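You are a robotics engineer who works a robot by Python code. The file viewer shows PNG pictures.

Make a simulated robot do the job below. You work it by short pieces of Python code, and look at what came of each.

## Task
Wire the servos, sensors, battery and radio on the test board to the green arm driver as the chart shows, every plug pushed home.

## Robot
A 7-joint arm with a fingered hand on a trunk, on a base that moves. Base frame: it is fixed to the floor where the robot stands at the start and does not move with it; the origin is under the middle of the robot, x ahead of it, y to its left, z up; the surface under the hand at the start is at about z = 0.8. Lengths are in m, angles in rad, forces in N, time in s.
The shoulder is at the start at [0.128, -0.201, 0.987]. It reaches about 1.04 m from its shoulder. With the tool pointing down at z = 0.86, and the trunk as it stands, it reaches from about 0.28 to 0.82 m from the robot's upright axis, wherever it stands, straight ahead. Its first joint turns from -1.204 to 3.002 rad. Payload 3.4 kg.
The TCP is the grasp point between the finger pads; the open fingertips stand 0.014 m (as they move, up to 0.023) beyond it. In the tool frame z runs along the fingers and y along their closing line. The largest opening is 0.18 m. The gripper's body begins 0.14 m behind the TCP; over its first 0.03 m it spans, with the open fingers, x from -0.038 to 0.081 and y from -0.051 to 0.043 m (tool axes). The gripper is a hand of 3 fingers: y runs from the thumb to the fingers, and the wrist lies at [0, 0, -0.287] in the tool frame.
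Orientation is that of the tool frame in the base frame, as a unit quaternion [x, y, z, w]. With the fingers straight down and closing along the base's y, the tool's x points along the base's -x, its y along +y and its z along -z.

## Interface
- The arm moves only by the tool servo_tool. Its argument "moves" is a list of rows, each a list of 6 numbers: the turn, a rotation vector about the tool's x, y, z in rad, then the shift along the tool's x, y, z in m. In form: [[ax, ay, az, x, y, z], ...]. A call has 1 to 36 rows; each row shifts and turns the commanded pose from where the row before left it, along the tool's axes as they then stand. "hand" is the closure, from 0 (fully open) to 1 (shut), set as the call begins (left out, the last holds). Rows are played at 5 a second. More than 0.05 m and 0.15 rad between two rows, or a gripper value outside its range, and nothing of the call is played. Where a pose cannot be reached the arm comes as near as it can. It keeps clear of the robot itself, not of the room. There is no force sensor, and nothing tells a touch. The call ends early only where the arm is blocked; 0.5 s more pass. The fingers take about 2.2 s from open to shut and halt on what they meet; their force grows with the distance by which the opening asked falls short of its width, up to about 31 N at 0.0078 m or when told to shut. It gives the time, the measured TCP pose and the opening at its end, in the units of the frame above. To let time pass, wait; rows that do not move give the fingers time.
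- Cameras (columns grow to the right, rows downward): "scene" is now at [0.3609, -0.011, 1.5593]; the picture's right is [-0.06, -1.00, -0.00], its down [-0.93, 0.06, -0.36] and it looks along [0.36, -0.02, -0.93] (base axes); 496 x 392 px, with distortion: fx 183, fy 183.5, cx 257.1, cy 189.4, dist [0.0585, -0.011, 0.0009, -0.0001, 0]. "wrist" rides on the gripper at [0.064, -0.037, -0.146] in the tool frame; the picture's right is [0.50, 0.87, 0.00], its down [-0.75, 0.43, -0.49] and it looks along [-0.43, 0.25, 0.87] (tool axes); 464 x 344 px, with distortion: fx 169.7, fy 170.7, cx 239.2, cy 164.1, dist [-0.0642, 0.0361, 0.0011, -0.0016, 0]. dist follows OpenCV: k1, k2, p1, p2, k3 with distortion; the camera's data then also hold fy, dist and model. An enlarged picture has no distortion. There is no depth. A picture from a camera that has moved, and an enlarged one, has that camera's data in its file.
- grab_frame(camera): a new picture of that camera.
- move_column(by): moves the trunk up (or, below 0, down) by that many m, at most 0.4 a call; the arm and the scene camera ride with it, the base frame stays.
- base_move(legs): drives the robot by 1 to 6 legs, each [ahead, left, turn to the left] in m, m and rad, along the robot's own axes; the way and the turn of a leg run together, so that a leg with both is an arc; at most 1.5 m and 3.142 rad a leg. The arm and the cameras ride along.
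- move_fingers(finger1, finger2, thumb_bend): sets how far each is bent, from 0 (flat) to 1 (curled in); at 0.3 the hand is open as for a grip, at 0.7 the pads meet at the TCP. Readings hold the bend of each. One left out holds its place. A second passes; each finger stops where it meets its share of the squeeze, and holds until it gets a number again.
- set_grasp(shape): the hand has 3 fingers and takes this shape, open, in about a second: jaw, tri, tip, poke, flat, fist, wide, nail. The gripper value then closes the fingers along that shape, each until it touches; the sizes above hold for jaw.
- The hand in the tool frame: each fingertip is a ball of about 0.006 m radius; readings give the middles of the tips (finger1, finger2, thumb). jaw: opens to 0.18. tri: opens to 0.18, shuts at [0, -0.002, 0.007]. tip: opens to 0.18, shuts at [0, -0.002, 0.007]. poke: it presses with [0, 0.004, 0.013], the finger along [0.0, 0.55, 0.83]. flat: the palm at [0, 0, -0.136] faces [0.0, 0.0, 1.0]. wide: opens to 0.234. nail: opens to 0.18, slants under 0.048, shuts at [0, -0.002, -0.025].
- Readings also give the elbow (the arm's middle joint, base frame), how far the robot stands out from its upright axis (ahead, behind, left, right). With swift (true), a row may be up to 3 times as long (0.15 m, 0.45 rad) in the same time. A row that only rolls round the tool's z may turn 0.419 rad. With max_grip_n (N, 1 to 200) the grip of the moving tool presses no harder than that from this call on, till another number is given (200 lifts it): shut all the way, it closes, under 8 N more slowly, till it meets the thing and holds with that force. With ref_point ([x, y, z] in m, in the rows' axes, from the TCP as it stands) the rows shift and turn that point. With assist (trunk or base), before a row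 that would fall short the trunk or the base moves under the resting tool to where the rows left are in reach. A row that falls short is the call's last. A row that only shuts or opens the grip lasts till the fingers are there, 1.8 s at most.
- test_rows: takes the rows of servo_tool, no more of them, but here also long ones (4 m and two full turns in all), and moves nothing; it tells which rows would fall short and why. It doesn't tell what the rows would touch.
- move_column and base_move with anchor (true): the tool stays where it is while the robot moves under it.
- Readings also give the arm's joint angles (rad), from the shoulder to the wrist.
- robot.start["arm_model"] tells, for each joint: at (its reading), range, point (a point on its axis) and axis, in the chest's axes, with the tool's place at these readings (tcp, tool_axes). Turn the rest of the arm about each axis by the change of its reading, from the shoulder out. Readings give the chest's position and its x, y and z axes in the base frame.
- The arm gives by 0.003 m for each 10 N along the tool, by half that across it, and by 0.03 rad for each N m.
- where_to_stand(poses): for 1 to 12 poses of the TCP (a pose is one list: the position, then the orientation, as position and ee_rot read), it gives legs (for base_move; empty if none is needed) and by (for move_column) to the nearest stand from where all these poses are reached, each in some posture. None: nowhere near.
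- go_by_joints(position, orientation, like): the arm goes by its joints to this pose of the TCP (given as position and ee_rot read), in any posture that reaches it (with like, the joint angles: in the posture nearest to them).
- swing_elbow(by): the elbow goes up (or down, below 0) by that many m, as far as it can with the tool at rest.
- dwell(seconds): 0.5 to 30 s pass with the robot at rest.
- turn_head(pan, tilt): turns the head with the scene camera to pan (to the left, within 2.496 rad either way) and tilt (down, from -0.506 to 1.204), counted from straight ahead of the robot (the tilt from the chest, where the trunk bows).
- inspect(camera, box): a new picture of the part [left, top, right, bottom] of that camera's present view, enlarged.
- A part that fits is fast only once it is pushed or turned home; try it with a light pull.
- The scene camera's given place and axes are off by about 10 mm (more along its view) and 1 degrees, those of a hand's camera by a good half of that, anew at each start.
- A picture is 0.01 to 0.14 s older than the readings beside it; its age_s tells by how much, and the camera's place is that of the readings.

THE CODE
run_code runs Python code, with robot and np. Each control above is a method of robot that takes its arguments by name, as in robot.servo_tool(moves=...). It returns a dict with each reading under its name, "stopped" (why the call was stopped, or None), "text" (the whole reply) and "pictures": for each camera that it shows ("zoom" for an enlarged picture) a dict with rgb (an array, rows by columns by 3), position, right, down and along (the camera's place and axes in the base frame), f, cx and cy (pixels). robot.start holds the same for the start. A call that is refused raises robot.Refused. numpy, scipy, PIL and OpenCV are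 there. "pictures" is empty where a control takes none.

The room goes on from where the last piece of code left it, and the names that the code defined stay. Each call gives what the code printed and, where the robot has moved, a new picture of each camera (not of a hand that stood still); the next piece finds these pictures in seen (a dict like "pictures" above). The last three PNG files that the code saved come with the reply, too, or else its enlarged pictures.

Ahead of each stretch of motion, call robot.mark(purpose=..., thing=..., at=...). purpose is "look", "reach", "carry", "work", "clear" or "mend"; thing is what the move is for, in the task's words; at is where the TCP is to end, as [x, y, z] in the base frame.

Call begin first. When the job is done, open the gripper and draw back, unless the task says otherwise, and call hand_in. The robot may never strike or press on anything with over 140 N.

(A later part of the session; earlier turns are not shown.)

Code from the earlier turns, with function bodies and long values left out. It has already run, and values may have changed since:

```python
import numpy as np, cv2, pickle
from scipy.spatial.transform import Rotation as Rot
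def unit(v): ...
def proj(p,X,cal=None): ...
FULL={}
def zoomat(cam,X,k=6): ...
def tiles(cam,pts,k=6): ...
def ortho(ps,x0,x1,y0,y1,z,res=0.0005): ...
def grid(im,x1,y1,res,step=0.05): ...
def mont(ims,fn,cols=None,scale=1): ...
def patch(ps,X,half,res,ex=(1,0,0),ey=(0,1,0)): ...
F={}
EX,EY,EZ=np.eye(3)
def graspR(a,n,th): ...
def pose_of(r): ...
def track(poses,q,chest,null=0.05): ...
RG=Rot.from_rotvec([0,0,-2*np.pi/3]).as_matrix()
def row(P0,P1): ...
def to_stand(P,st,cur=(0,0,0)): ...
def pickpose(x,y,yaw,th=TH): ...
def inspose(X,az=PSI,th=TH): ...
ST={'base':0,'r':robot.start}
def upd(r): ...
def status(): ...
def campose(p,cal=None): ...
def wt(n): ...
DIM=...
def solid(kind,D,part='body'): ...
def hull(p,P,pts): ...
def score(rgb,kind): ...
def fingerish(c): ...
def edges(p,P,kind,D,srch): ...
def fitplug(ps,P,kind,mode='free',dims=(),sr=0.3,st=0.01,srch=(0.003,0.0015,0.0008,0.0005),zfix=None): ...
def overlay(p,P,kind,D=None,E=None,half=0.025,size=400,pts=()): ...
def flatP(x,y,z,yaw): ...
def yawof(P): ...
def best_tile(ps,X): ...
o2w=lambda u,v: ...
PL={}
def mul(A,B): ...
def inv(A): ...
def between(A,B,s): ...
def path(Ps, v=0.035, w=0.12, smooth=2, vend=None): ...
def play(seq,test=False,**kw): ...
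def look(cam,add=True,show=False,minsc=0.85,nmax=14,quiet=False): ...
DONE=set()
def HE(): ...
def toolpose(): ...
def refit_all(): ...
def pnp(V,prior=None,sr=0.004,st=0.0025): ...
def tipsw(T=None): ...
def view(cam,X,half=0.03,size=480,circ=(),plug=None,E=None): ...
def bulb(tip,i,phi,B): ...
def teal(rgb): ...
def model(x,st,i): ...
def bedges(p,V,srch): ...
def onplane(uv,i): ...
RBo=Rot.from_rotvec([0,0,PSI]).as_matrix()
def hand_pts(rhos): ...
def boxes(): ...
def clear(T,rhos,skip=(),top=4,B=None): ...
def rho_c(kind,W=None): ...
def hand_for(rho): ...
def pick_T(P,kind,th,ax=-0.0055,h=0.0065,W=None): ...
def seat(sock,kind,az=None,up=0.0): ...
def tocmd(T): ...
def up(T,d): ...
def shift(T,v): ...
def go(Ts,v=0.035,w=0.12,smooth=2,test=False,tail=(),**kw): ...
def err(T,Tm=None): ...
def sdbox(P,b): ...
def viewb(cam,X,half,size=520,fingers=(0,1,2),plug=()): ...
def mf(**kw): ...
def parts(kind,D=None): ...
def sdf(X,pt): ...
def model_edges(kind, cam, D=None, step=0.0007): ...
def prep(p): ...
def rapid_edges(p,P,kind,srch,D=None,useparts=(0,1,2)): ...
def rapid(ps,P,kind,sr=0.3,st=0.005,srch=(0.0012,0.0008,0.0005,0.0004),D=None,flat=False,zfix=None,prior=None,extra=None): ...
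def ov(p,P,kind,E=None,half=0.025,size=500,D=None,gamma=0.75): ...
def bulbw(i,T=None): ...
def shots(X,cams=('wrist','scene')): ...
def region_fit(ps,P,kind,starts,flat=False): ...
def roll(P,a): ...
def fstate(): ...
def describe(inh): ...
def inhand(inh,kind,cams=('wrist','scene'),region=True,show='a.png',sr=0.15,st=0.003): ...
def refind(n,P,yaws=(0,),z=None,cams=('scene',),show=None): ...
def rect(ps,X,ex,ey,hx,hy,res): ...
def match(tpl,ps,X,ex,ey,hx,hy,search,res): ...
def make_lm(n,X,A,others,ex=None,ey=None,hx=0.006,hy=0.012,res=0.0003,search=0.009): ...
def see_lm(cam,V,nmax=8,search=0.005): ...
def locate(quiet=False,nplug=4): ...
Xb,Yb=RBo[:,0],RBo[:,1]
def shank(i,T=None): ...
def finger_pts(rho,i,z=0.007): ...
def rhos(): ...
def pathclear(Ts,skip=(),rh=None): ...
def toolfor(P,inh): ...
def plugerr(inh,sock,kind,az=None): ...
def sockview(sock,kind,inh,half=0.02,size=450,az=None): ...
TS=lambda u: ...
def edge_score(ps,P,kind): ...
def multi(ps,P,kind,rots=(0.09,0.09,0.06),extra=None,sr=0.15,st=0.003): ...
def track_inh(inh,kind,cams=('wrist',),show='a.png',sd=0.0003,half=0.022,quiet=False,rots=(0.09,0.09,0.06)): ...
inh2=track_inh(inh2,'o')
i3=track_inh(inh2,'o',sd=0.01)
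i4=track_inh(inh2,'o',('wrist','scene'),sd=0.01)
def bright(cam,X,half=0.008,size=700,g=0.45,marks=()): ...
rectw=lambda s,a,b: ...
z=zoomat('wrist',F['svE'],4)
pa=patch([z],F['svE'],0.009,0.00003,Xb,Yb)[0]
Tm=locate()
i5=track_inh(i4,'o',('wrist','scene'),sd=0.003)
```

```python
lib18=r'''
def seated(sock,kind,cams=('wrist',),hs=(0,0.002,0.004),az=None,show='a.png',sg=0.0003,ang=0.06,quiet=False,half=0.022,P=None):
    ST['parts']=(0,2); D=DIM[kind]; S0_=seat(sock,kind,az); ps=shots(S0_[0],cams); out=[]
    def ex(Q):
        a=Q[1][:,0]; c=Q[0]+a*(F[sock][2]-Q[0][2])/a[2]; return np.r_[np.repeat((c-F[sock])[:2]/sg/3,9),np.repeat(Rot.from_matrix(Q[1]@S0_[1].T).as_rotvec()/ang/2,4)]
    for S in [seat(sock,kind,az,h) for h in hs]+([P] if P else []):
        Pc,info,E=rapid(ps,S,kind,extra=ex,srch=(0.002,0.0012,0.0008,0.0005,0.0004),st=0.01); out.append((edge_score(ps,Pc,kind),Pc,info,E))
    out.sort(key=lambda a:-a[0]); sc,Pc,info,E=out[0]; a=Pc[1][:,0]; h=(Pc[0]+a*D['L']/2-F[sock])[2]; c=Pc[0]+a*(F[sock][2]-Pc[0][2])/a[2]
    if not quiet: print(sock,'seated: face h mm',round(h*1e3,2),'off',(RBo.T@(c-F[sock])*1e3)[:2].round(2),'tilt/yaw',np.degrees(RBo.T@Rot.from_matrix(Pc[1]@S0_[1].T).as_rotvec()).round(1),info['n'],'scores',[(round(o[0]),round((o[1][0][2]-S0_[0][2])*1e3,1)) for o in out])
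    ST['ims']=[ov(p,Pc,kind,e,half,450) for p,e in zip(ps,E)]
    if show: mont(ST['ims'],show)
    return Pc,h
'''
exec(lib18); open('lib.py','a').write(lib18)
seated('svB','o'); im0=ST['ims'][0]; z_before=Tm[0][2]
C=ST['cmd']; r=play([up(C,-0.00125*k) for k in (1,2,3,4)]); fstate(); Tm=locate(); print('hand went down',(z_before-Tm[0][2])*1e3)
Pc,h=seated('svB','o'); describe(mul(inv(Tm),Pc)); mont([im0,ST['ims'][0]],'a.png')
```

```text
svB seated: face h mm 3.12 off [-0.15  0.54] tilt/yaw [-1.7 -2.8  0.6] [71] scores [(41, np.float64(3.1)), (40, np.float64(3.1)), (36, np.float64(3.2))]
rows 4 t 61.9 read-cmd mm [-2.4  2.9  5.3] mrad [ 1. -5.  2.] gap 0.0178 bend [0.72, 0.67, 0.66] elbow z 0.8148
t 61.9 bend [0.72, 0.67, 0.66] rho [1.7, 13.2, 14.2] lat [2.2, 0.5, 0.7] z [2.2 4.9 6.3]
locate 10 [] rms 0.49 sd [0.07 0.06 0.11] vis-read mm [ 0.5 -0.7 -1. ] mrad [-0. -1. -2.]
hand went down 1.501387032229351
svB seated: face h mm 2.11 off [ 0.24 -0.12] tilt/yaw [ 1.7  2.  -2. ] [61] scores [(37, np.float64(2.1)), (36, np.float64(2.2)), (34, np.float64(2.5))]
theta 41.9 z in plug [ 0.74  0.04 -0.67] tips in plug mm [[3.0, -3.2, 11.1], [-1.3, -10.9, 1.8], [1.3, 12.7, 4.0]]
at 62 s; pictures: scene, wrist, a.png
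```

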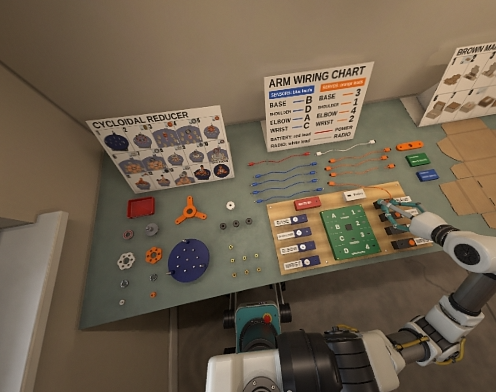

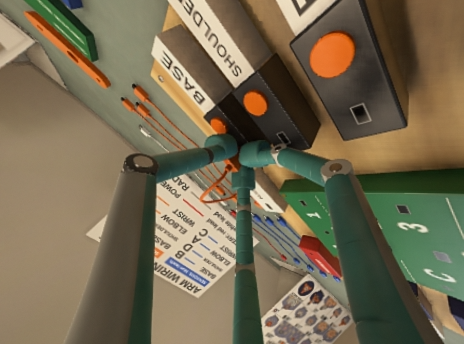

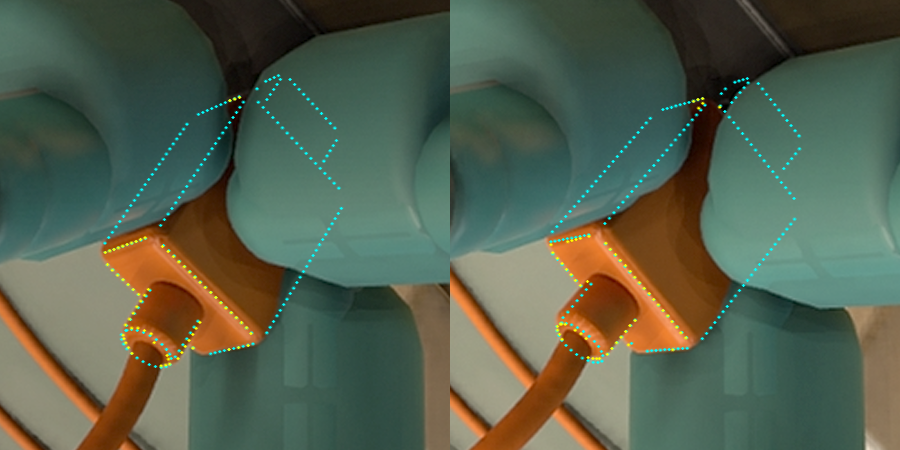

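```python
z_before=Tm[0][2]
C=ST['cmd']; r=play([up(C,-0.001*k) for k in (1,2,3,4)]); fstate(); Tm=locate(); print('hand went down',(z_before-Tm[0][2])*1e3)
Pc,h=seated('svB','o',P=Pc); describe(mul(inv(Tm),Pc)); print(clear(Tm,rhos()))
```

```text
rows 4 t 63.4 read-cmd mm [-2.7  3.   8.3] mrad [-0. -7.  2.] gap 0.0186 bend [0.72, 0.68, 0.65] elbow z 0.8116
t 63.4 bend [0.72, 0.68, 0.65] rho [0.8, 13.2, 14.2] lat [1.0, 0.5, 0.7] z [1.8 4.9 6.3]
locate 8 [] rms 0.28 sd [0.08 0.07 0.15] vis-read mm [ 0.1 -0.3 -1.4] mrad [ 0. -2.  1.]
hand went down 1.3850896817944047
svB seated: face h mm 1.76 off [ 0.22 -0.09] tilt/yaw [ 1.5 -0.4 -3.5] [58] scores [(36, np.float64(1.8)), (31, np.float64(2.0)), (30, np.float64(2.1)), (29, np.float64(2.0))]
theta 39.6 z in plug [ 0.77  0.02 -0.64] tips in plug mm [[2.7, -2.0, 11.1], [-0.4, -11.3, 2.2], [2.2, 12.4, 3.9]]
[(-2.2, 'servoB', 'f1.47'), (-0.4, 'servoS', 'f1.50'), (5.7, 'svlabB', 'th.0'), (19.2, 'svlabS', 'f1.50')]
at 63 s; pictures: scene, wrist, a.png
```

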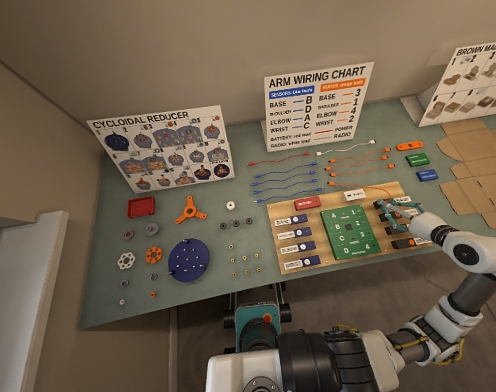

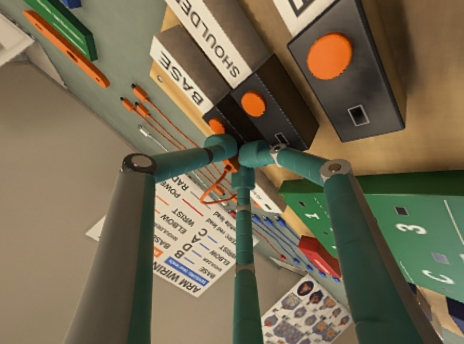

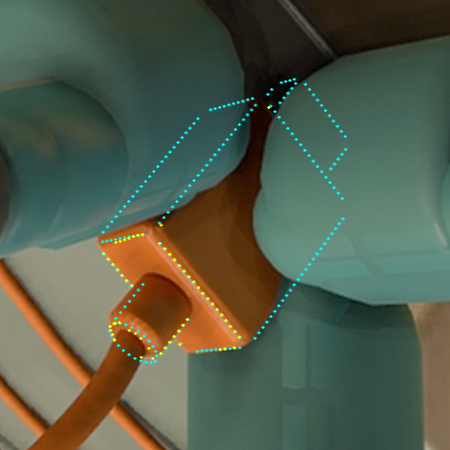

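```python
z_before=Tm[0][2]
C=ST['cmd']; r=play([up(C,0.003),up(C,0.006),up(C,0.0085)]); fstate(); Tm=locate(); print('hand went up',(Tm[0][2]-z_before)*1e3)
Pc,h=seated('svB','o',P=Pc); describe(mul(inv(Tm),Pc)); im0=ST['ims'][0]; z_before=Tm[0][2]
C=ST['cmd']; r=play([up(C,0.0012),up(C,0.0025)]); fstate(); Tm=locate(); print('hand went up',(Tm[0][2]-z_before)*1e3)
Pc,h=seated('svB','o',P=Pc,hs=(0.002,0.004,0.006)); describe(mul(inv(Tm),Pc)); mont([im0,ST['ims'][0]],'a.png')
```

```text
rows 3 t 64.6 read-cmd mm [-2.6  2.9  0.6] mrad [1. 4. 2.] gap 0.0185 bend [0.72, 0.68, 0.65] elbow z 0.8154
t 64.6 bend [0.72, 0.68, 0.65] rho [1.9, 12.0, 14.2] lat [-0.2, -0.9, 0.7] z [2.4 4.7 6.3]
locate 10 [] rms 0.39 sd [0.06 0.06 0.11] vis-read mm [ 0.6  0.1 -0.7] mrad [ 2. -1.  2.]
hand went up 1.4457807147639778
svB seated: face h mm 1.61 off [ 0.24 -0.08] tilt/yaw [-0.4  0.2 -2.5] [65] scores [(39, np.float64(1.6)), (37, np.float64(1.7)), (37, np.float64(1.6)), (37, np.float64(1.7))]
theta 39.4 z in plug [ 0.77  0.   -0.64] tips in plug mm [[2.4, -1.2, 11.1], [-1.2, -11.1, 3.1], [1.2, 12.4, 3.6]]
rows 2 t 65.7 read-cmd mm [-1.8  2.   0.7] mrad [2. 4. 4.] gap 0.018 bend [0.72, 0.68, 0.65] elbow z 0.8199
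t 65.7 bend [0.72, 0.68, 0.65] rho [1.9, 10.5, 14.2] lat [-1.3, -1.9, 0.7] z [3.3 5.3 6.3]
locate 10 [] rms 0.63 sd [0.07 0.06 0.11] vis-read mm [-0.   1.4 -2.5] mrad [ 0. -0. -2.]
hand went up 0.8091942124353046
svB seated: face h mm 1.76 off [ 0.18 -0.04] tilt/yaw [-1.4  0.6 -2.6] [64] scores [(37, np.float64(1.8)), (37, np.float64(1.8)), (36, np.float64(1.8)), (12, np.float64(5.5))]
theta 39.8 z in plug [ 0.77 -0.01 -0.64] tips in plug mm [[2.6, -0.1, 10.5], [-0.5, -10.5, 3.8], [0.7, 12.3, 3.4]]
at 66 s; pictures: scene, wrist, a.png
```

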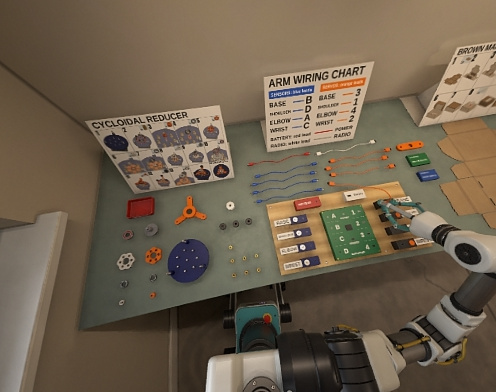

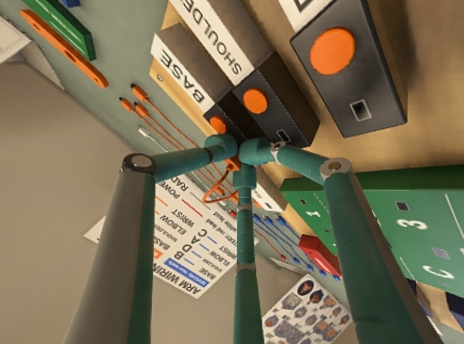

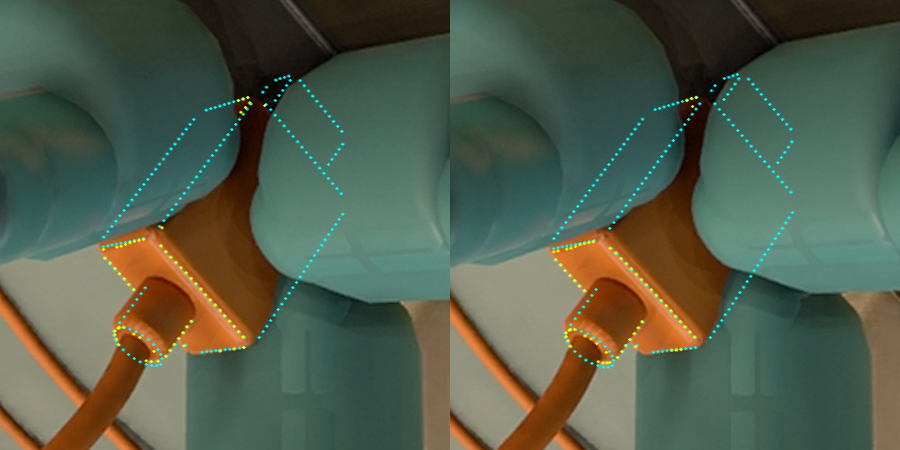

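```python
robot.mark(purpose='clear',thing='orange lead, plug in the BASE servo',at=[float(v) for v in Tm[0]+[-0.014,0,0.022]])
r=mf(finger1=0.695,finger2=0.63,thumb_bend=0.63)
v=unit(campose(FULL['wrist'])[1]-F['svB']); 
r=go([shift(Tm,-Xb*0.005+EZ*0.008),shift(Tm,-Xb*0.022+EZ*0.024)],v=0.012); fstate()
DONE.add('svB'); Tm=locate(); look('scene',add=False,quiet=True)
Pc,h=seated('svB','o',('wrist','scene'),sg=0.003,ang=0.2)
mont(ST['ims']+[viewb('scene',F['svB']+[0,0,0.01],0.025,450,fingers=())],'a.png')
```

```text
t 67.1 bend [0.7, 0.63, 0.63] rho [6.2, 22.3, 20.4] lat [-0.7, -0.5, 0.2] z [7.  6.3 7.4]
rows 5 t 68.6 read-cmd mm [-0.5  2.6  1.7] mrad [-1.  2.  3.] gap 0.0121 bend [0.69, 0.63, 0.63] elbow z 0.8305
t 68.6 bend [0.69, 0.63, 0.63] rho [7.7, 23.5, 21.9] lat [-0.6, -1.0, 0.1] z [7.  6.5 7.4]
locate 10 [] rms 0.37 sd [0.09 0.08 0.11] vis-read mm [ 0.3  0.5 -2.3] mrad [ 2. -2. -1.]
svB seated: face h mm 2.6 off [ 0.38 -0.18] tilt/yaw [ 0.2 -0.7  1.1] [113, 23] scores [(95, np.float64(2.6)), (95, np.float64(2.6)), (95, np.float64(2.6))]
at 69 s; pictures: scene, wrist, a.png
```

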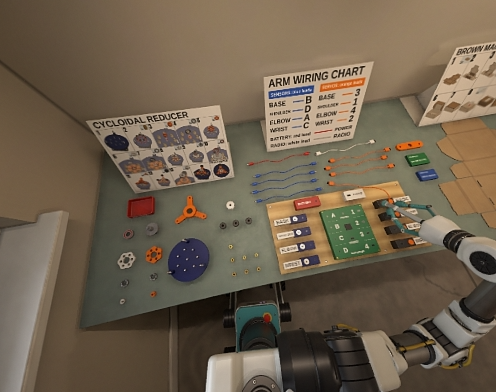

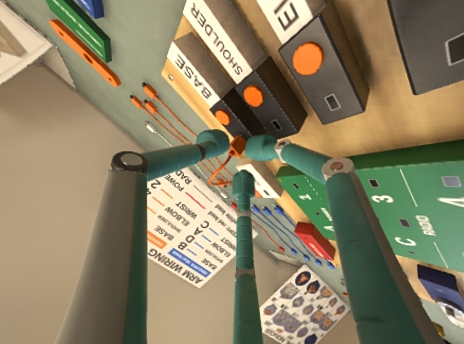

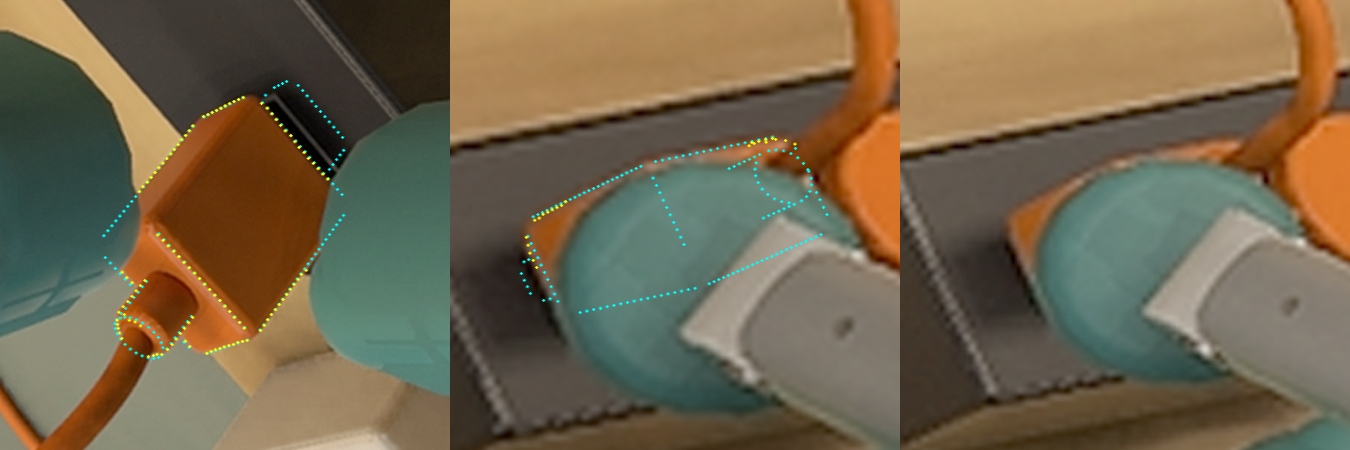

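```python
def grip_T(P,kind,th,ax=-0.0062,n=0.002):
    G=graspR(P[1][:,0],P[1][:,2],th); pin=P[0]+P[1][:,0]*ax+P[1][:,2]*n
    return pin-G@np.array([0,rho_c(kind)/2,0.007]),G@RG
DONE.discard('svB'); Tq=grip_T(seat('svB','o',up=0.0026),'o',np.radians(38),ax=-0.006,n=0.0015); print(clear(Tq,rhos()),pathclear([Tq]))
robot.mark(purpose='work',thing='orange lead: push its plug home in the BASE servo',at=[float(v) for v in Tq[0]])
r=go([shift(Tq,-Xb*0.004+EZ*0.005),Tq],v=0.008); Tm=locate(); err(Tq)
Pc,h=seated('svB','o'); describe(mul(inv(Tm),Pc)); im0=ST['ims'][0]
r=play([ST['cmd']],hand=1.0); fstate(); Tm=locate(); err(Tq); Pc,h=seated('svB','o',P=Pc); describe(mul(inv(Tm),Pc)); mont([im0,ST['ims'][0]],'a.png')
```

```text
[(2.8, 'servoS', 'f1.48'), (3.3, 'servoB', 'f1.0'), (12.0, 'svlabB', 'th.0'), (15.4, 'svlabS', 'f1.49')] (((2.8, 'servoS', 'f1.48'), 4), 5)
rows 6 t 70.2 read-cmd mm [-1.8  3.1  1. ] mrad [ 4. -2. -3.] gap 0.0121 bend [0.69, 0.63, 0.63] elbow z 0.837
locate 9 [] rms 0.43 sd [0.09 0.08 0.14] vis-read mm [ 1.   0.2 -0.6] mrad [ 0. -0.  1.]
tool-aim mm [-0.56  0.19  0.92] mrad [ 3. -3. -4.]
svB seated: face h mm 2.24 off [0.61 0.1 ] tilt/yaw [ 0.5 -0.4  0.9] [154] scores [(99, np.float64(2.2)), (98, np.float64(2.2)), (98, np.float64(2.2))]
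theta 37.8 z in plug [ 0.79  0.02 -0.61] tips in plug mm [[2.1, 0.1, 14.6], [-9.6, -21.2, -0.2], [-9.1, 18.7, 0.1]]
rows 1 t 71.9 read-cmd mm [-1.8  3.1  0.7] mrad [ 4. -2. -3.] gap 0.0 bend [0.85, 0.8, 0.81] elbow z 0.837
t 71.9 bend [0.85, 0.8, 0.81] rho [-41.1, -26.2, -8.2] lat [1.3, -8.2, 0.3] z [-15.2  -9.8  -1.6]
locate 9 [] rms 0.81 sd [0.1  0.06 0.13] vis-read mm [ 1.1  0.2 -0.7] mrad [ 0. -0.  1.]
tool-aim mm [-0.5   0.26  0.51] mrad [ 4. -3. -4.]
svB seated: face h mm 3.86 off [ 0.01 -0.01] tilt/yaw [-1.7 -0.6 -0.4] [12] scores [(12, np.float64(3.9)), (12, np.float64(3.8)), (12, np.float64(3.8)), (10, np.float64(0.0))]
theta 37.6 z in plug [ 0.79 -0.03 -0.61] tips in plug mm [[-43.4, 0.2, -11.3], [-1.0, 18.9, 34.0], [-5.0, -6.6, 16.5]]
at 72 s; pictures: scene, wrist, a.png
```

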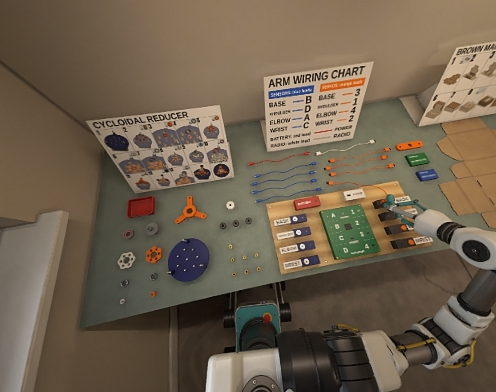

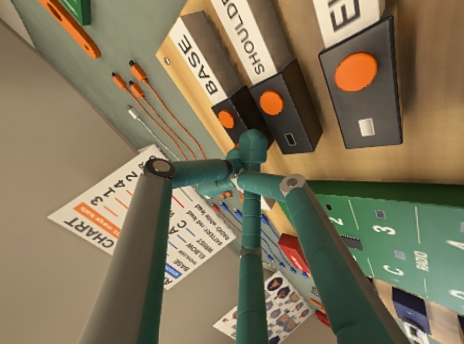

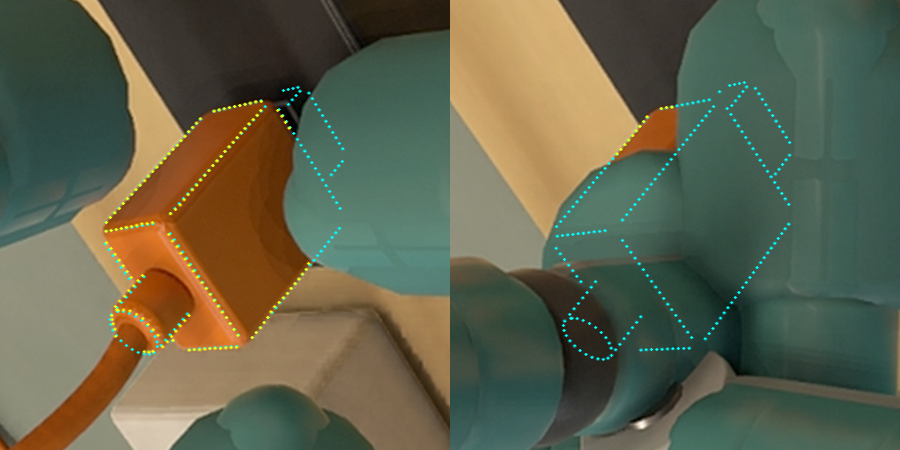

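```python
look('scene',add=False,quiet=True)
mont([viewb('scene',F['svB']+[0,0,0.03],0.05,700,fingers=()),viewb('wrist',F['svB']+[0,0,0.035],0.05,700,fingers=())],'a.png')
```

```text
at 72 s; pictures: a.png
```

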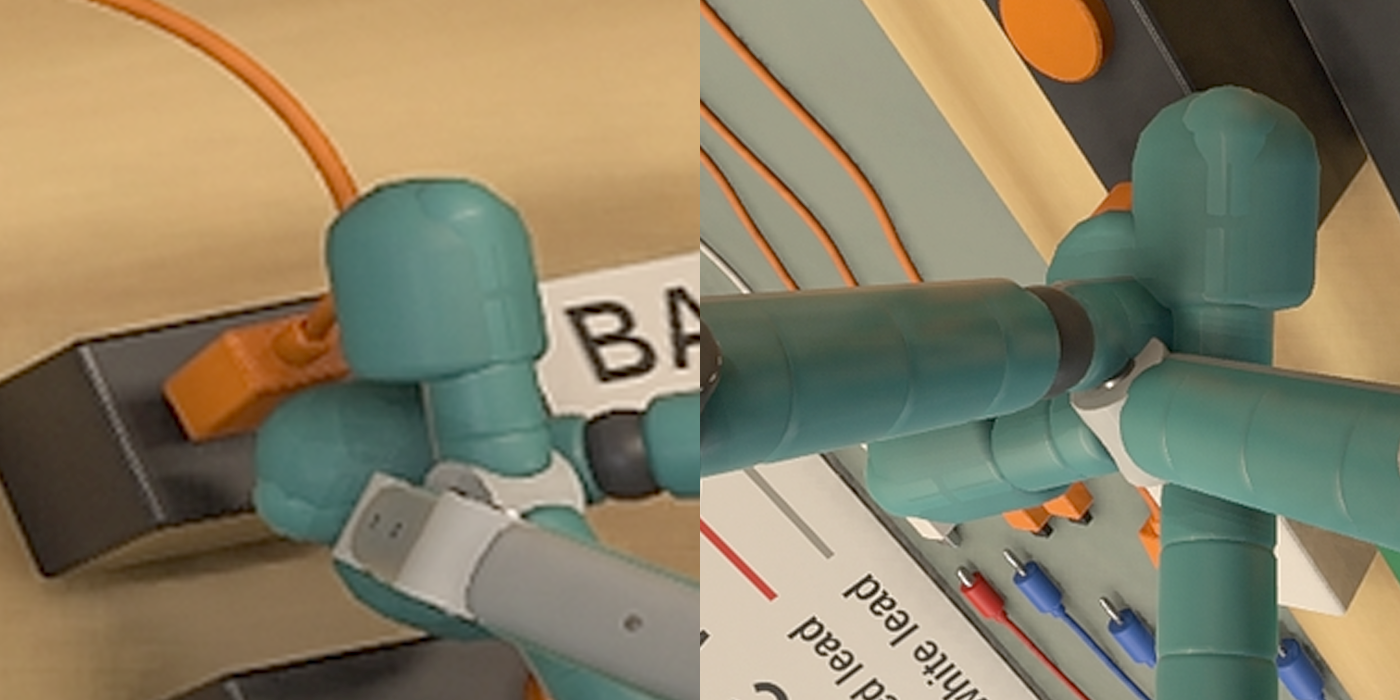

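```python
robot.mark(purpose='mend',thing='orange lead: uncross the fingers and grip its plug anew',at=[float(v) for v in Tm[0]-Xb*0.025+EZ*0.02])
r=go([shift(Tm,-Xb*0.025+EZ*0.02)],v=0.012); fstate()
r=play([ST['cmd']]*3,hand=0.76); fstate()
Tm=locate(); look('scene',add=False,quiet=True); Pc,h=seated('svB','o',('wrist','scene'),sg=0.003,ang=0.2)
Tq=grip_T(seat('svB','o',up=0.0026),'o',np.radians(15),ax=-0.003,n=0.0015); print(clear(Tq,[0.02]*3),go([Tq],test=True))
```

```text
rows 5 t 73.5 read-cmd mm [-1.3  2.8  0.8] mrad [ 4. -2. -3.] gap 0.0 bend [0.79, 0.76, 0.73] elbow z 0.8364
t 73.5 bend [0.79, 0.76, 0.73] rho [-24.4, -12.7, -2.6] lat [0.6, -7.7, -0.7] z [-4.6  0.   3.5]
rows 3 t 75.0 read-cmd mm [-1.3  2.8  0.6] mrad [ 4. -2. -3.] gap 0.0426 bend [0.6, 0.61, 0.6] elbow z 0.8364
t 75.0 bend [0.6, 0.61, 0.6] rho [27.9, 28.7, 27.4] lat [0.7, -0.5, -0.2] z [8.1 6.9 6.9]
locate 10 [] rms 0.69 sd [0.1  0.07 0.12] vis-read mm [ 0.7  0.2 -0.8] mrad [-0. -1.  1.]
svB seated: face h mm 2.83 off [1.35 0.52] tilt/yaw [-3.4  3.6  1.4] [178, 112] scores [(196, np.float64(2.8)), (194, np.float64(2.8)), (140, np.float64(2.8))]
[(5.7, 'servoS', 'f1.0'), (8.1, 'svlabB', 'th.0'), (9.0, 'servoB', 'f1.0'), (16.0, 'svlabS', 'f1.47')] every row is in reach
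at 75 s; pictures: scene, wrist, a.png
```

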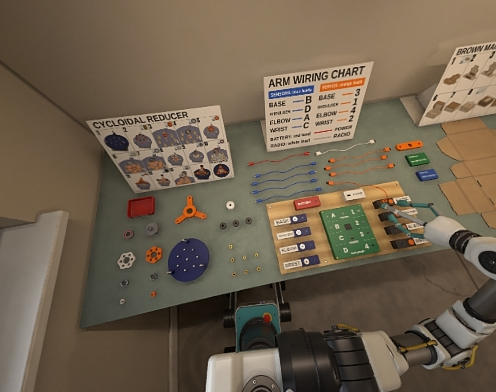

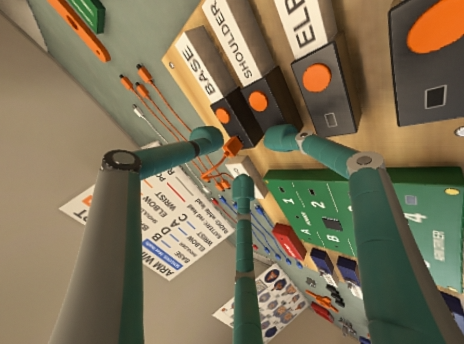

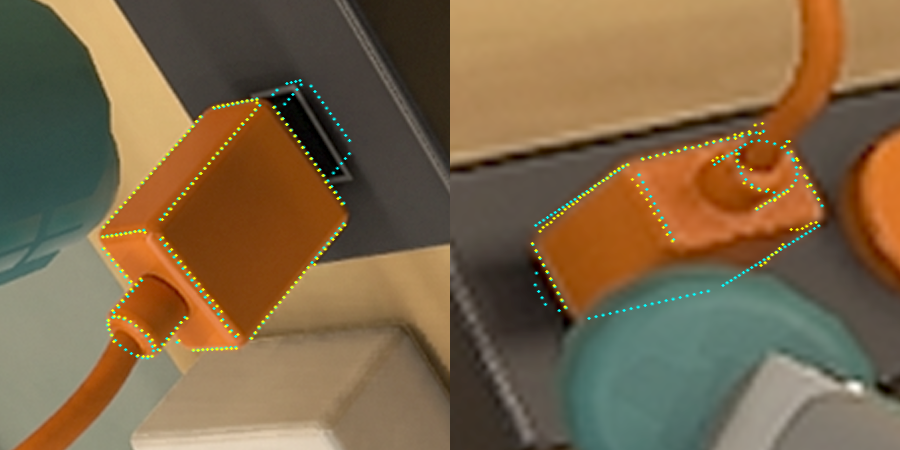

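```python
Tq=grip_T((Pc[0],seat('svB','o')[1]),'o',np.radians(15),ax=-0.003,n=0.0015)
robot.mark(purpose='work',thing='orange lead: push its plug home in the BASE servo',at=[float(v) for v in Tq[0]])
r=go([shift(Tq,-Xb*0.008+EZ*0.012),Tq],v=0.012,w=0.1,hand=hand_for(0.02)); Tm=locate(); err(Tq)
Pc,h=seated('svB','o',P=Pc,sg=0.001); describe(mul(inv(Tm),Pc)); im0=ST['ims'][0]
r=play([ST['cmd']],hand=hand_for(0.011)); fstate(); Tm=locate(); err(Tq); Pc,h=seated('svB','o',P=Pc,sg=0.001); describe(mul(inv(Tm),Pc)); mont([im0,ST['ims'][0]],'a.png')
```

```text
rows 7 t 76.9 read-cmd mm [0.6 2.6 0.4] mrad [ 4.  3. -2.] gap 0.028 bend [0.64, 0.64, 0.64] elbow z 0.9776
locate 13 [] rms 0.63 sd [0.08 0.06 0.11] vis-read mm [-1.4  0.1 -1. ] mrad [ 1. -2.  3.]
tool-aim mm [-0.26 -0.33 -0.37] mrad [2. 4. 4.]
svB seated: face h mm 2.47 off [1.23 0.55] tilt/yaw [-3.5  4.5  1. ] [174] scores [(111, np.float64(2.4)), (111, np.float64(2.5)), (87, np.float64(0.7)), (75, np.float64(0.3))]
theta 19.5 z in plug [ 0.94 -0.06 -0.33] tips in plug mm [[7.1, -0.2, 28.3], [-4.1, -16.9, -0.3], [-2.8, 18.2, -0.7]]
rows 1 t 78.3 read-cmd mm [-1.   0.8 -0.5] mrad [4. 1. 1.] gap 0.0158 bend [0.72, 0.67, 0.66] elbow z 0.9762
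t 78.3 bend [0.72, 0.67, 0.66] rho [0.4, 13.2, 10.9] lat [-0.5, -2.8, 0.4] z [2.7 6.  4.9]
locate 11 [] rms 0.62 sd [0.08 0.06 0.13] vis-read mm [ 0.5  1.4 -0.9] mrad [ 1. -1. -1.]
tool-aim mm [ 0.11 -0.79 -1.19] mrad [2. 3. 3.]
svB seated: face h mm 13.18 off [ 1.63 -0.13] tilt/yaw [  5.2 -14.5   9.7] [34] scores [(22, np.float64(12.8)), (19, np.float64(2.1)), (19, np.float64(2.0)), (17, np.float64(2.9))]
theta 6.3 z in plug [0.99 0.11 0.  ] tips in plug mm [[5.2, -3.0, 5.1], [9.9, -15.0, -1.4], [6.3, 7.0, 1.1]]
at 78 s; pictures: scene, wrist, a.png
```

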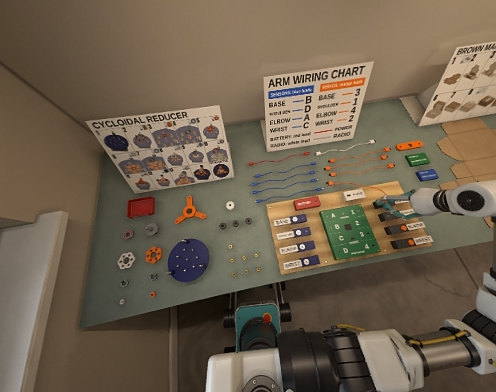

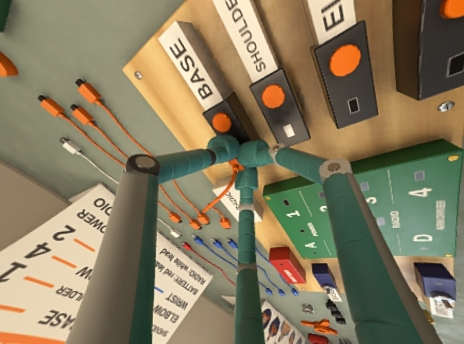

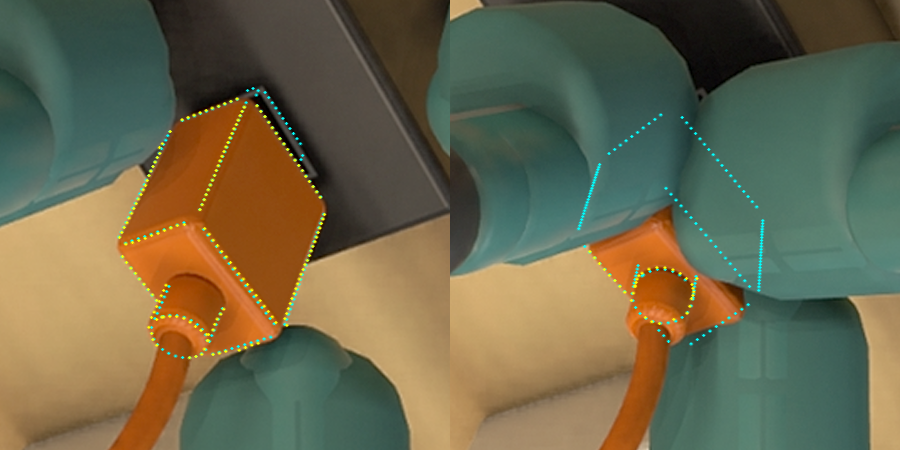

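```python
def rearview(): return view('wrist',F['svB']+[0,0,0.02],0.016,420,(),[(seat('svB','o'),'o')])
ims=[rearview()]; z_before=Tm[0][2]
for k in range(2):
    C=ST['cmd']; r=play([up(C,-0.00125*k) for k in (1,2,3,4)]); fstate(); Tm=locate(quiet=True); print('hand went down',(z_before-Tm[0][2])*1e3); ims.append(rearview())
mont(ims,'a.png')
```

```text
rows 4 t 79.8 read-cmd mm [-1.1  3.7  3.5] mrad [ 2. -4.  0.] gap 0.0161 bend [0.73, 0.67, 0.66] elbow z 0.9761
t 79.8 bend [0.73, 0.67, 0.66] rho [-1.6, 13.6, 12.3] lat [-0.2, -0.9, 0.2] z [1.6 6.1 6. ]
hand went down 0.7210595324304014
rows 4 t 81.2 read-cmd mm [-0.7  2.1  7.9] mrad [ 0. -6.  2.] gap 0.0174 bend [0.73, 0.67, 0.66] elbow z 0.9689
t 81.2 bend [0.73, 0.67, 0.66] rho [-1.6, 13.6, 11.7] lat [-0.2, -0.9, 0.5] z [1.6 6.1 4.9]
hand went down 3.2714747450341974
at 81 s; pictures: scene, wrist, a.png
```

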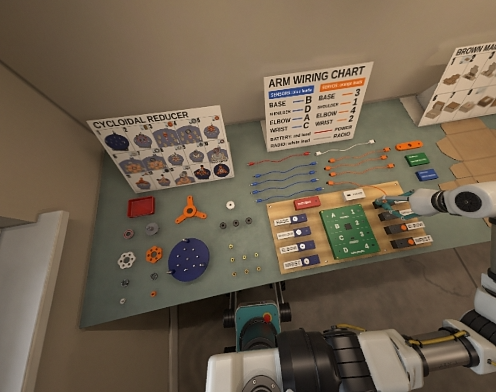

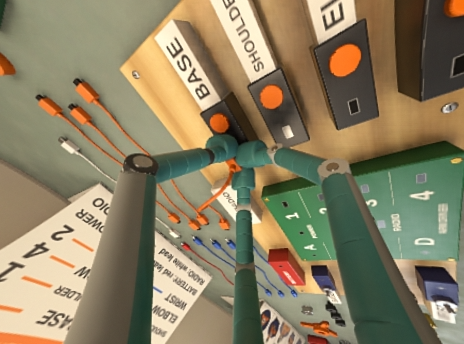

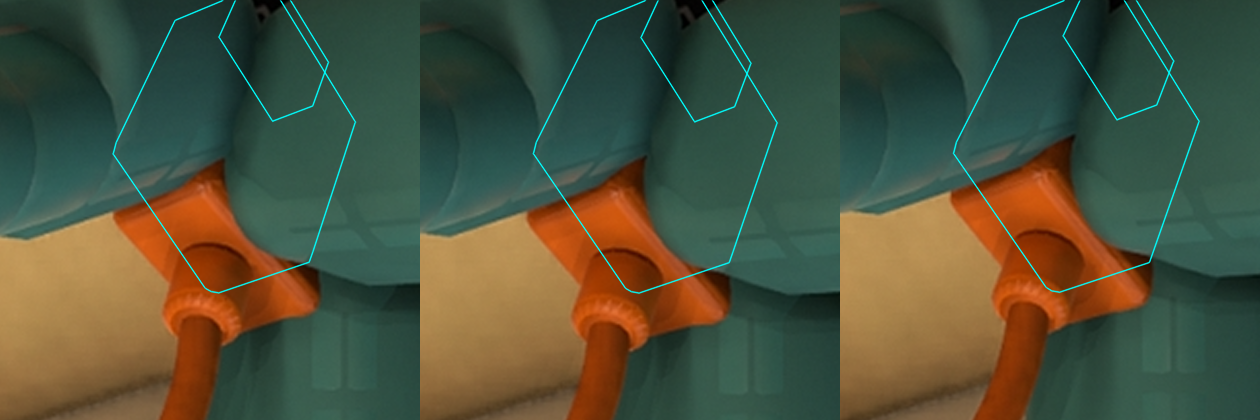

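```python
ST['parts']=(0,2); ps=shots(F['svB']+[0,0,0.015],('wrist',)); out=[]
for tx in(-0.12,0,0.12):
    for ty in(-0.1,0.05,0.2):
        S=seat('svB','o',up=0.0007); dR=Rot.from_rotvec(RBo@[tx,ty,0]).as_matrix(); piv=F['svB']-[0,0,0.003]; S=(piv+dR@(S[0]-piv),dR@S[1])
        def ex(Q):
            a=Q[1][:,0]; c=Q[0]+a*(piv[2]-Q[0][2])/a[2]; return np.repeat((c-piv)[:2]/0.0007/3,9)
        Pc,info,E=rapid(ps,S,'o',extra=ex,sr=0.1,srch=(0.002,0.0012,0.0008,0.0005,0.0004)); out.append((edge_score(ps,Pc,'o'),Pc,E))
out.sort(key=lambda a:-a[0])
for sc,Pc,E in out[:4]: print(round(sc),end=' '); plugerr(mul(inv(Tm),Pc),'svB','o')
mont([ov(ps[0],o[1],'o',o[2][0],0.02,450) for o in out[:2]],'a.png')
```

```text
29 svB tip off mm [-0.71  0.06] tip h -5.38 face h 1.56 tilt/yaw deg [-5.7  5.   3.7]
25 svB tip off mm [-0.04 -0.64] tip h -7.2 face h -0.29 tilt/yaw deg [-5.8  7.   1.4]
20 svB tip off mm [ 0.4  -0.06] tip h -6.1 face h 0.88 tilt/yaw deg [-1.9  3.4  5.5]
18 svB tip off mm [-9.52 -5.4 ] tip h 23.53 face h 30.02 tilt/yaw deg [  9.5 -19.8   5.2]
at 81 s; pictures: a.png
```

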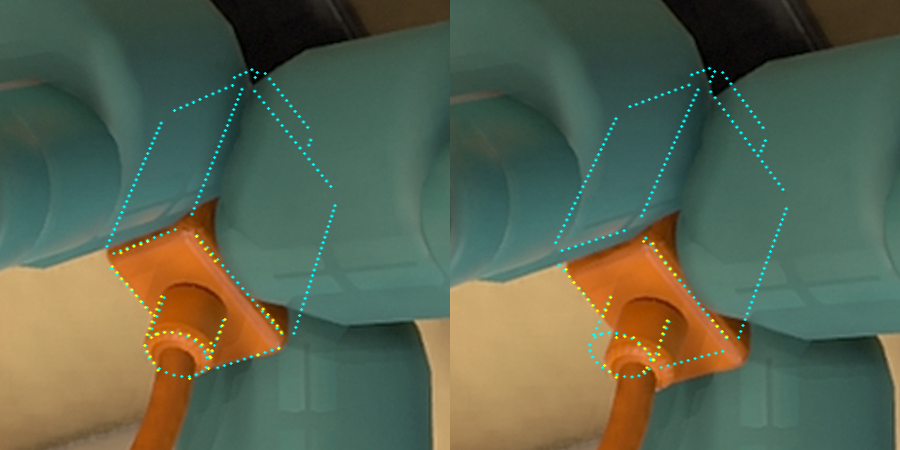

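```python
C=ST['cmd']; d=-Xb*0.0022-Yb*0.0026
r=play([shift(C,d*0.5),shift(C,d),shift(C,d-EZ*0.0015)]); fstate(); Tm=locate(quiet=True); print('hand went down',(z_before-Tm[0][2])*1e3); ims=[rearview()]
C=ST['cmd']; r=play([up(C,0.004),up(C,0.008)]); Tm=locate(quiet=True); print('hand went down',(z_before-Tm[0][2])*1e3)
robot.mark(purpose='clear',thing='orange lead, plug in the BASE servo',at=[float(v) for v in Tm[0]+[-0.014,0,0.022]])
r=play([ST['cmd']],hand=hand_for(0.022)); fstate(); Tm=locate(quiet=True); look('scene',add=False,quiet=True)
Pc,h=seated('svB','o',('wrist','scene'),sg=0.001,ang=0.2); mont(ims+ST['ims'],'a.png')
```

```text
rows 3 t 82.5 read-cmd mm [-0.8  3.7  5.9] mrad [ 6. -5.  5.] gap 0.0167 bend [0.73, 0.67, 0.66] elbow z 0.9682
t 82.5 bend [0.73, 0.67, 0.66] rho [-2.6, 13.2, 11.7] lat [0.1, 0.7, 0.5] z [0.8 5.3 4.9]
hand went down 4.9410964904095245
rows 2 t 83.5 read-cmd mm [-1.9  2.4  0. ] mrad [8. 1. 5.] gap 0.0165 bend [0.73, 0.67, 0.66] elbow z 0.9671
hand went down 3.8929109320070543
rows 1 t 85.0 read-cmd mm [-1.1  2.9  0. ] mrad [ 5. -1.  1.] gap 0.0333 bend [0.63, 0.63, 0.62] elbow z 0.9722
t 85.0 bend [0.63, 0.63, 0.62] rho [22.0, 23.1, 22.3] lat [0.8, 0.5, 0.2] z [6.5 7.  7.3]
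svB seated: face h mm 0.26 off [0.29 0.23] tilt/yaw [-0.1 -0.2 -2.8] [178, 53] scores [(163, np.float64(0.3)), (162, np.float64(0.3)), (162, np.float64(0.3))]
at 85 s; pictures: scene, wrist, a.png
```

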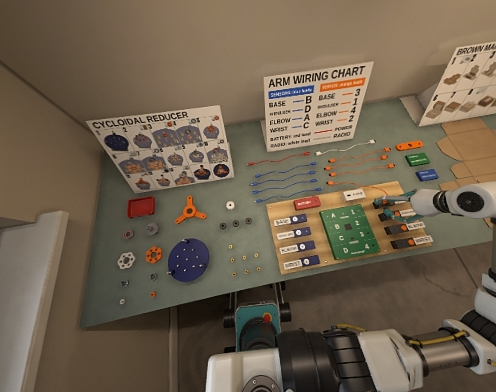

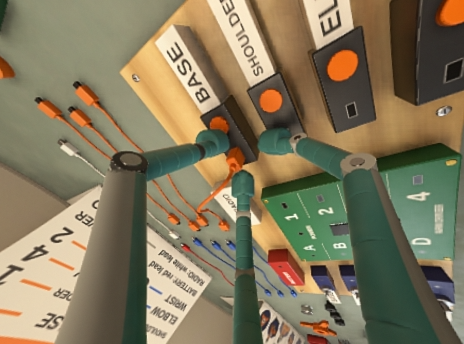

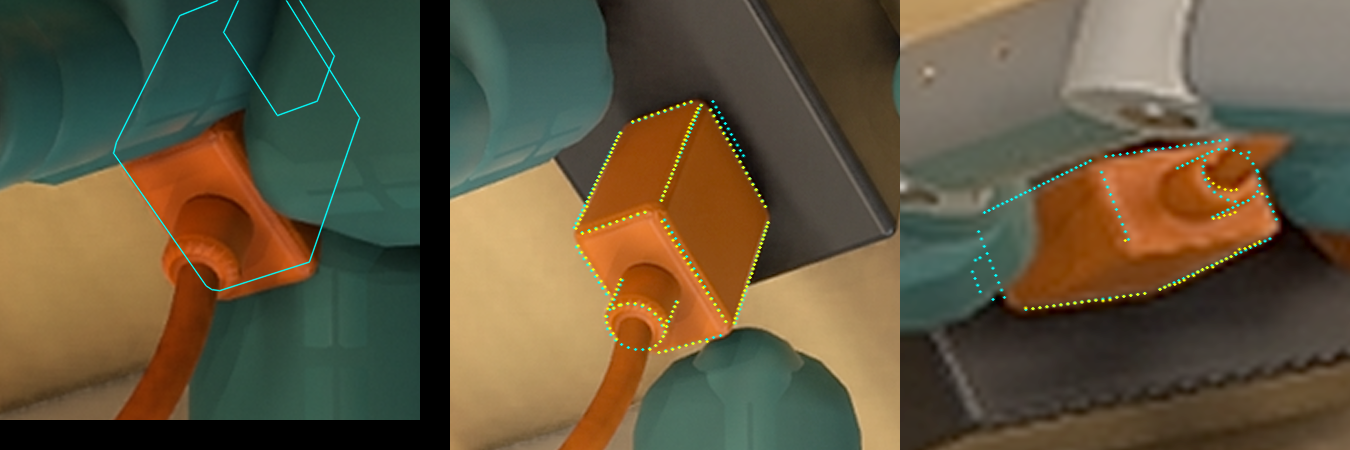

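```python
DONE.add('svB')
def topview(x0=0.26,x1=0.80,y0=-0.33,y1=0.12,z=0.81,res=0.0005,fn='a.png'):
    S=tiles('scene',[[x,y,z] for x in (x0,x1) for y in (y0,y1)]); im=grid(ortho(S,x0,x1,y0,y1,z,res),x1,y1,res); im.save(fn); return im
im=topview(0.40,0.80,-0.33,0.12,0.805)
ims=refind('o1L',shift(PL['o1L'],[-0.012,-0.005,0]),yaws=(0,-0.3))+refind('o2L',PL['o2L'])+refind('o2R',PL['o2R'])+refind('o3R',PL['o3R']); mont(ims,'b.png',scale=0.7)
```

```text
o1L [0.5967 0.0156 0.805 ] 1.489 {'n': [137], 'inl': 129, 'rms': 0.25, 'sd': array([4.27, 3.89, 7.53, 0.09, 0.12, 0.2 ])}
o2L [ 0.6378 -0.004   0.805 ] 1.645 {'n': [138], 'inl': 133, 'rms': 0.55, 'sd': array([4.02, 4.35, 7.9 , 0.1 , 0.13, 0.2 ])}
o2R [ 0.6604 -0.2689  0.805 ] -1.45 {'n': [168], 'inl': 158, 'rms': 0.38, 'sd': array([4.  , 3.85, 6.63, 0.11, 0.19, 0.2 ])}
o3R [ 0.7058 -0.2523  0.805 ] -1.427 {'n': [170], 'inl': 160, 'rms': 0.5, 'sd': array([3.92, 3.95, 7.13, 0.12, 0.18, 0.2 ])}
at 85 s; pictures: a.png, b.png
```

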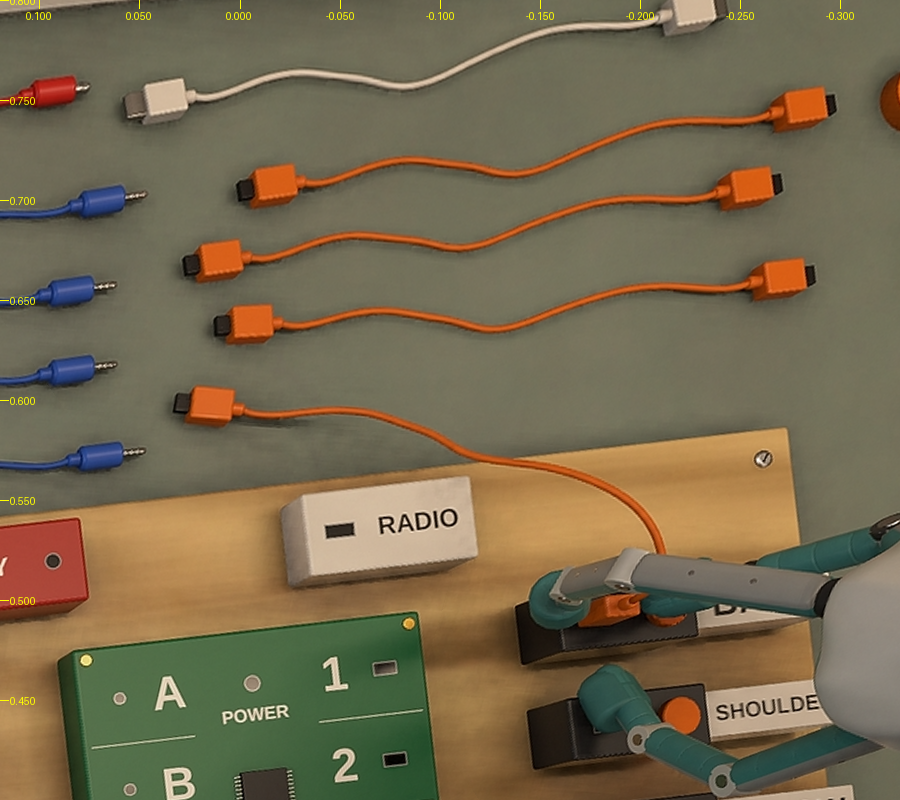

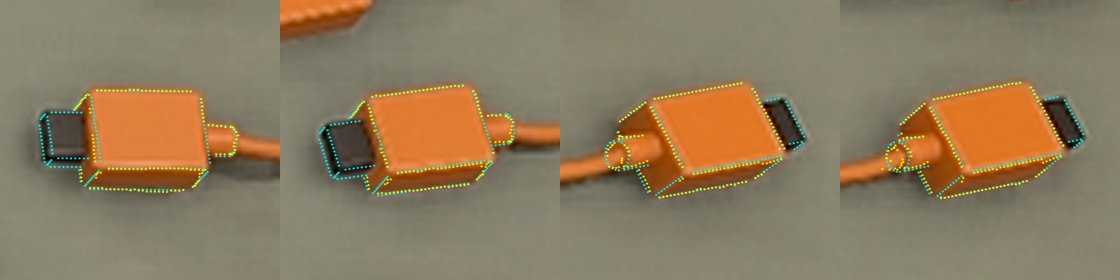

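```python
for deg in (40,43):
    Tg=pick_T(PL['o2R'],'o',np.radians(deg),ax=-0.0058,h=0.0078); print(deg,clear(Tg,[0.018]*3,skip=('o2R',)))
Tg=pick_T(PL['o2R'],'o',np.radians(41),ax=-0.0058,h=0.0078)
A=shift(Tm,-Xb*0.016+EZ*0.03); Bq=between(A,Tg,0.15); Bq=(np.array([0.475,-0.18,0.93]),Bq[1]); Cq=between(A,Tg,0.7); Cq=(np.array([0.59,-0.245,0.915]),Cq[1])
W=[A,Bq,Cq,up(Tg,0.035),up(Tg,0.011)]; print(pathclear(W,skip=('in_svB','cab_svB')),go(W,test=True))
r=go(W[:2],v=0.025)
robot.mark(purpose='reach',thing='orange lead for the SHOULDER servo, its right plug',at=[float(v) for v in Tg[0]])
r=go(W[2:],v=0.035,hand=hand_for(0.018)); fstate(); status()
Tm=locate(); err(W[-1]); look('scene',add=False,quiet=True); ims=refind('o2R',PL['o2R'],cams=('wrist','scene')); held=PL['o2R']; print((tipsw()-held[0])@held[1]*1e3); mont(ims,'a.png')
```

```text
40 [(-0.2, 'table', 'f2.47'), (2.9, 'o3R', 'th.49'), (27.0, 'board', 'f2.30'), (49.3, 'o4R', 'th.47')]
43 [(0.4, 'table', 'f2.47'), (3.0, 'o3R', 'th.49'), (30.3, 'board', 'f2.30'), (49.3, 'o4R', 'th.47')]
(((2.5, 'servoS', 'f1.0'), 0), 36) every row is in reach
rows 6 t 86.8 read-cmd mm [-2.2  2.1  0.2] mrad [4. 2. 3.] gap 0.0336 bend [0.63, 0.63, 0.62] elbow z 1.0505
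rows 16 t 90.5 read-cmd mm [-2.2  3.5  1.2] mrad [-2. -1.  4.] gap 0.0254 bend [0.64, 0.65, 0.64] elbow z 1.1285
t 90.5 bend [0.64, 0.65, 0.64] rho [18.7, 17.5, 18.9] lat [1.0, -0.1, 0.3] z [6.4 7.2 7.1]
t 90.5 pos [0.6585, -0.2628, 0.8314] gap 0.0254 bend [0.64, 0.65, 0.64] q [-0.536, 2.26, 0.658, 1.262, -1.939, 1.449, -0.354] elbow [0.2926, -0.1037, 1.1285] base [-0.0602, 0.3809, 0.004] chest [0.0515, 0.3732, 0.9949]
locate 0 ['link', 'gbox1', 'gbox2', 'svlB', 'svlS', 'svlE', 'o3R', 'o4R'] rms 0.55 sd [0.26 0.29 0.36] vis-read mm [ 1.4 -1.3 -0.8] mrad [-1. -1. -1.]
tool-aim mm [ 0.28 -1.24  1.46] mrad [-3. -5.  7.]
o2R [ 0.6599 -0.27    0.8036] -1.456 {'n': [106, 5], 'inl': 104, 'rms': 0.31, 'sd': array([3.67, 3.83, 4.23, 0.15, 0.23, 0.32])}
[[ 11.1672  -0.1247  36.9603]
 [ -5.9077 -14.4438  15.6378]
 [ -6.7294  17.2382  15.4497]]
at 91 s; pictures: scene, wrist, a.png
```

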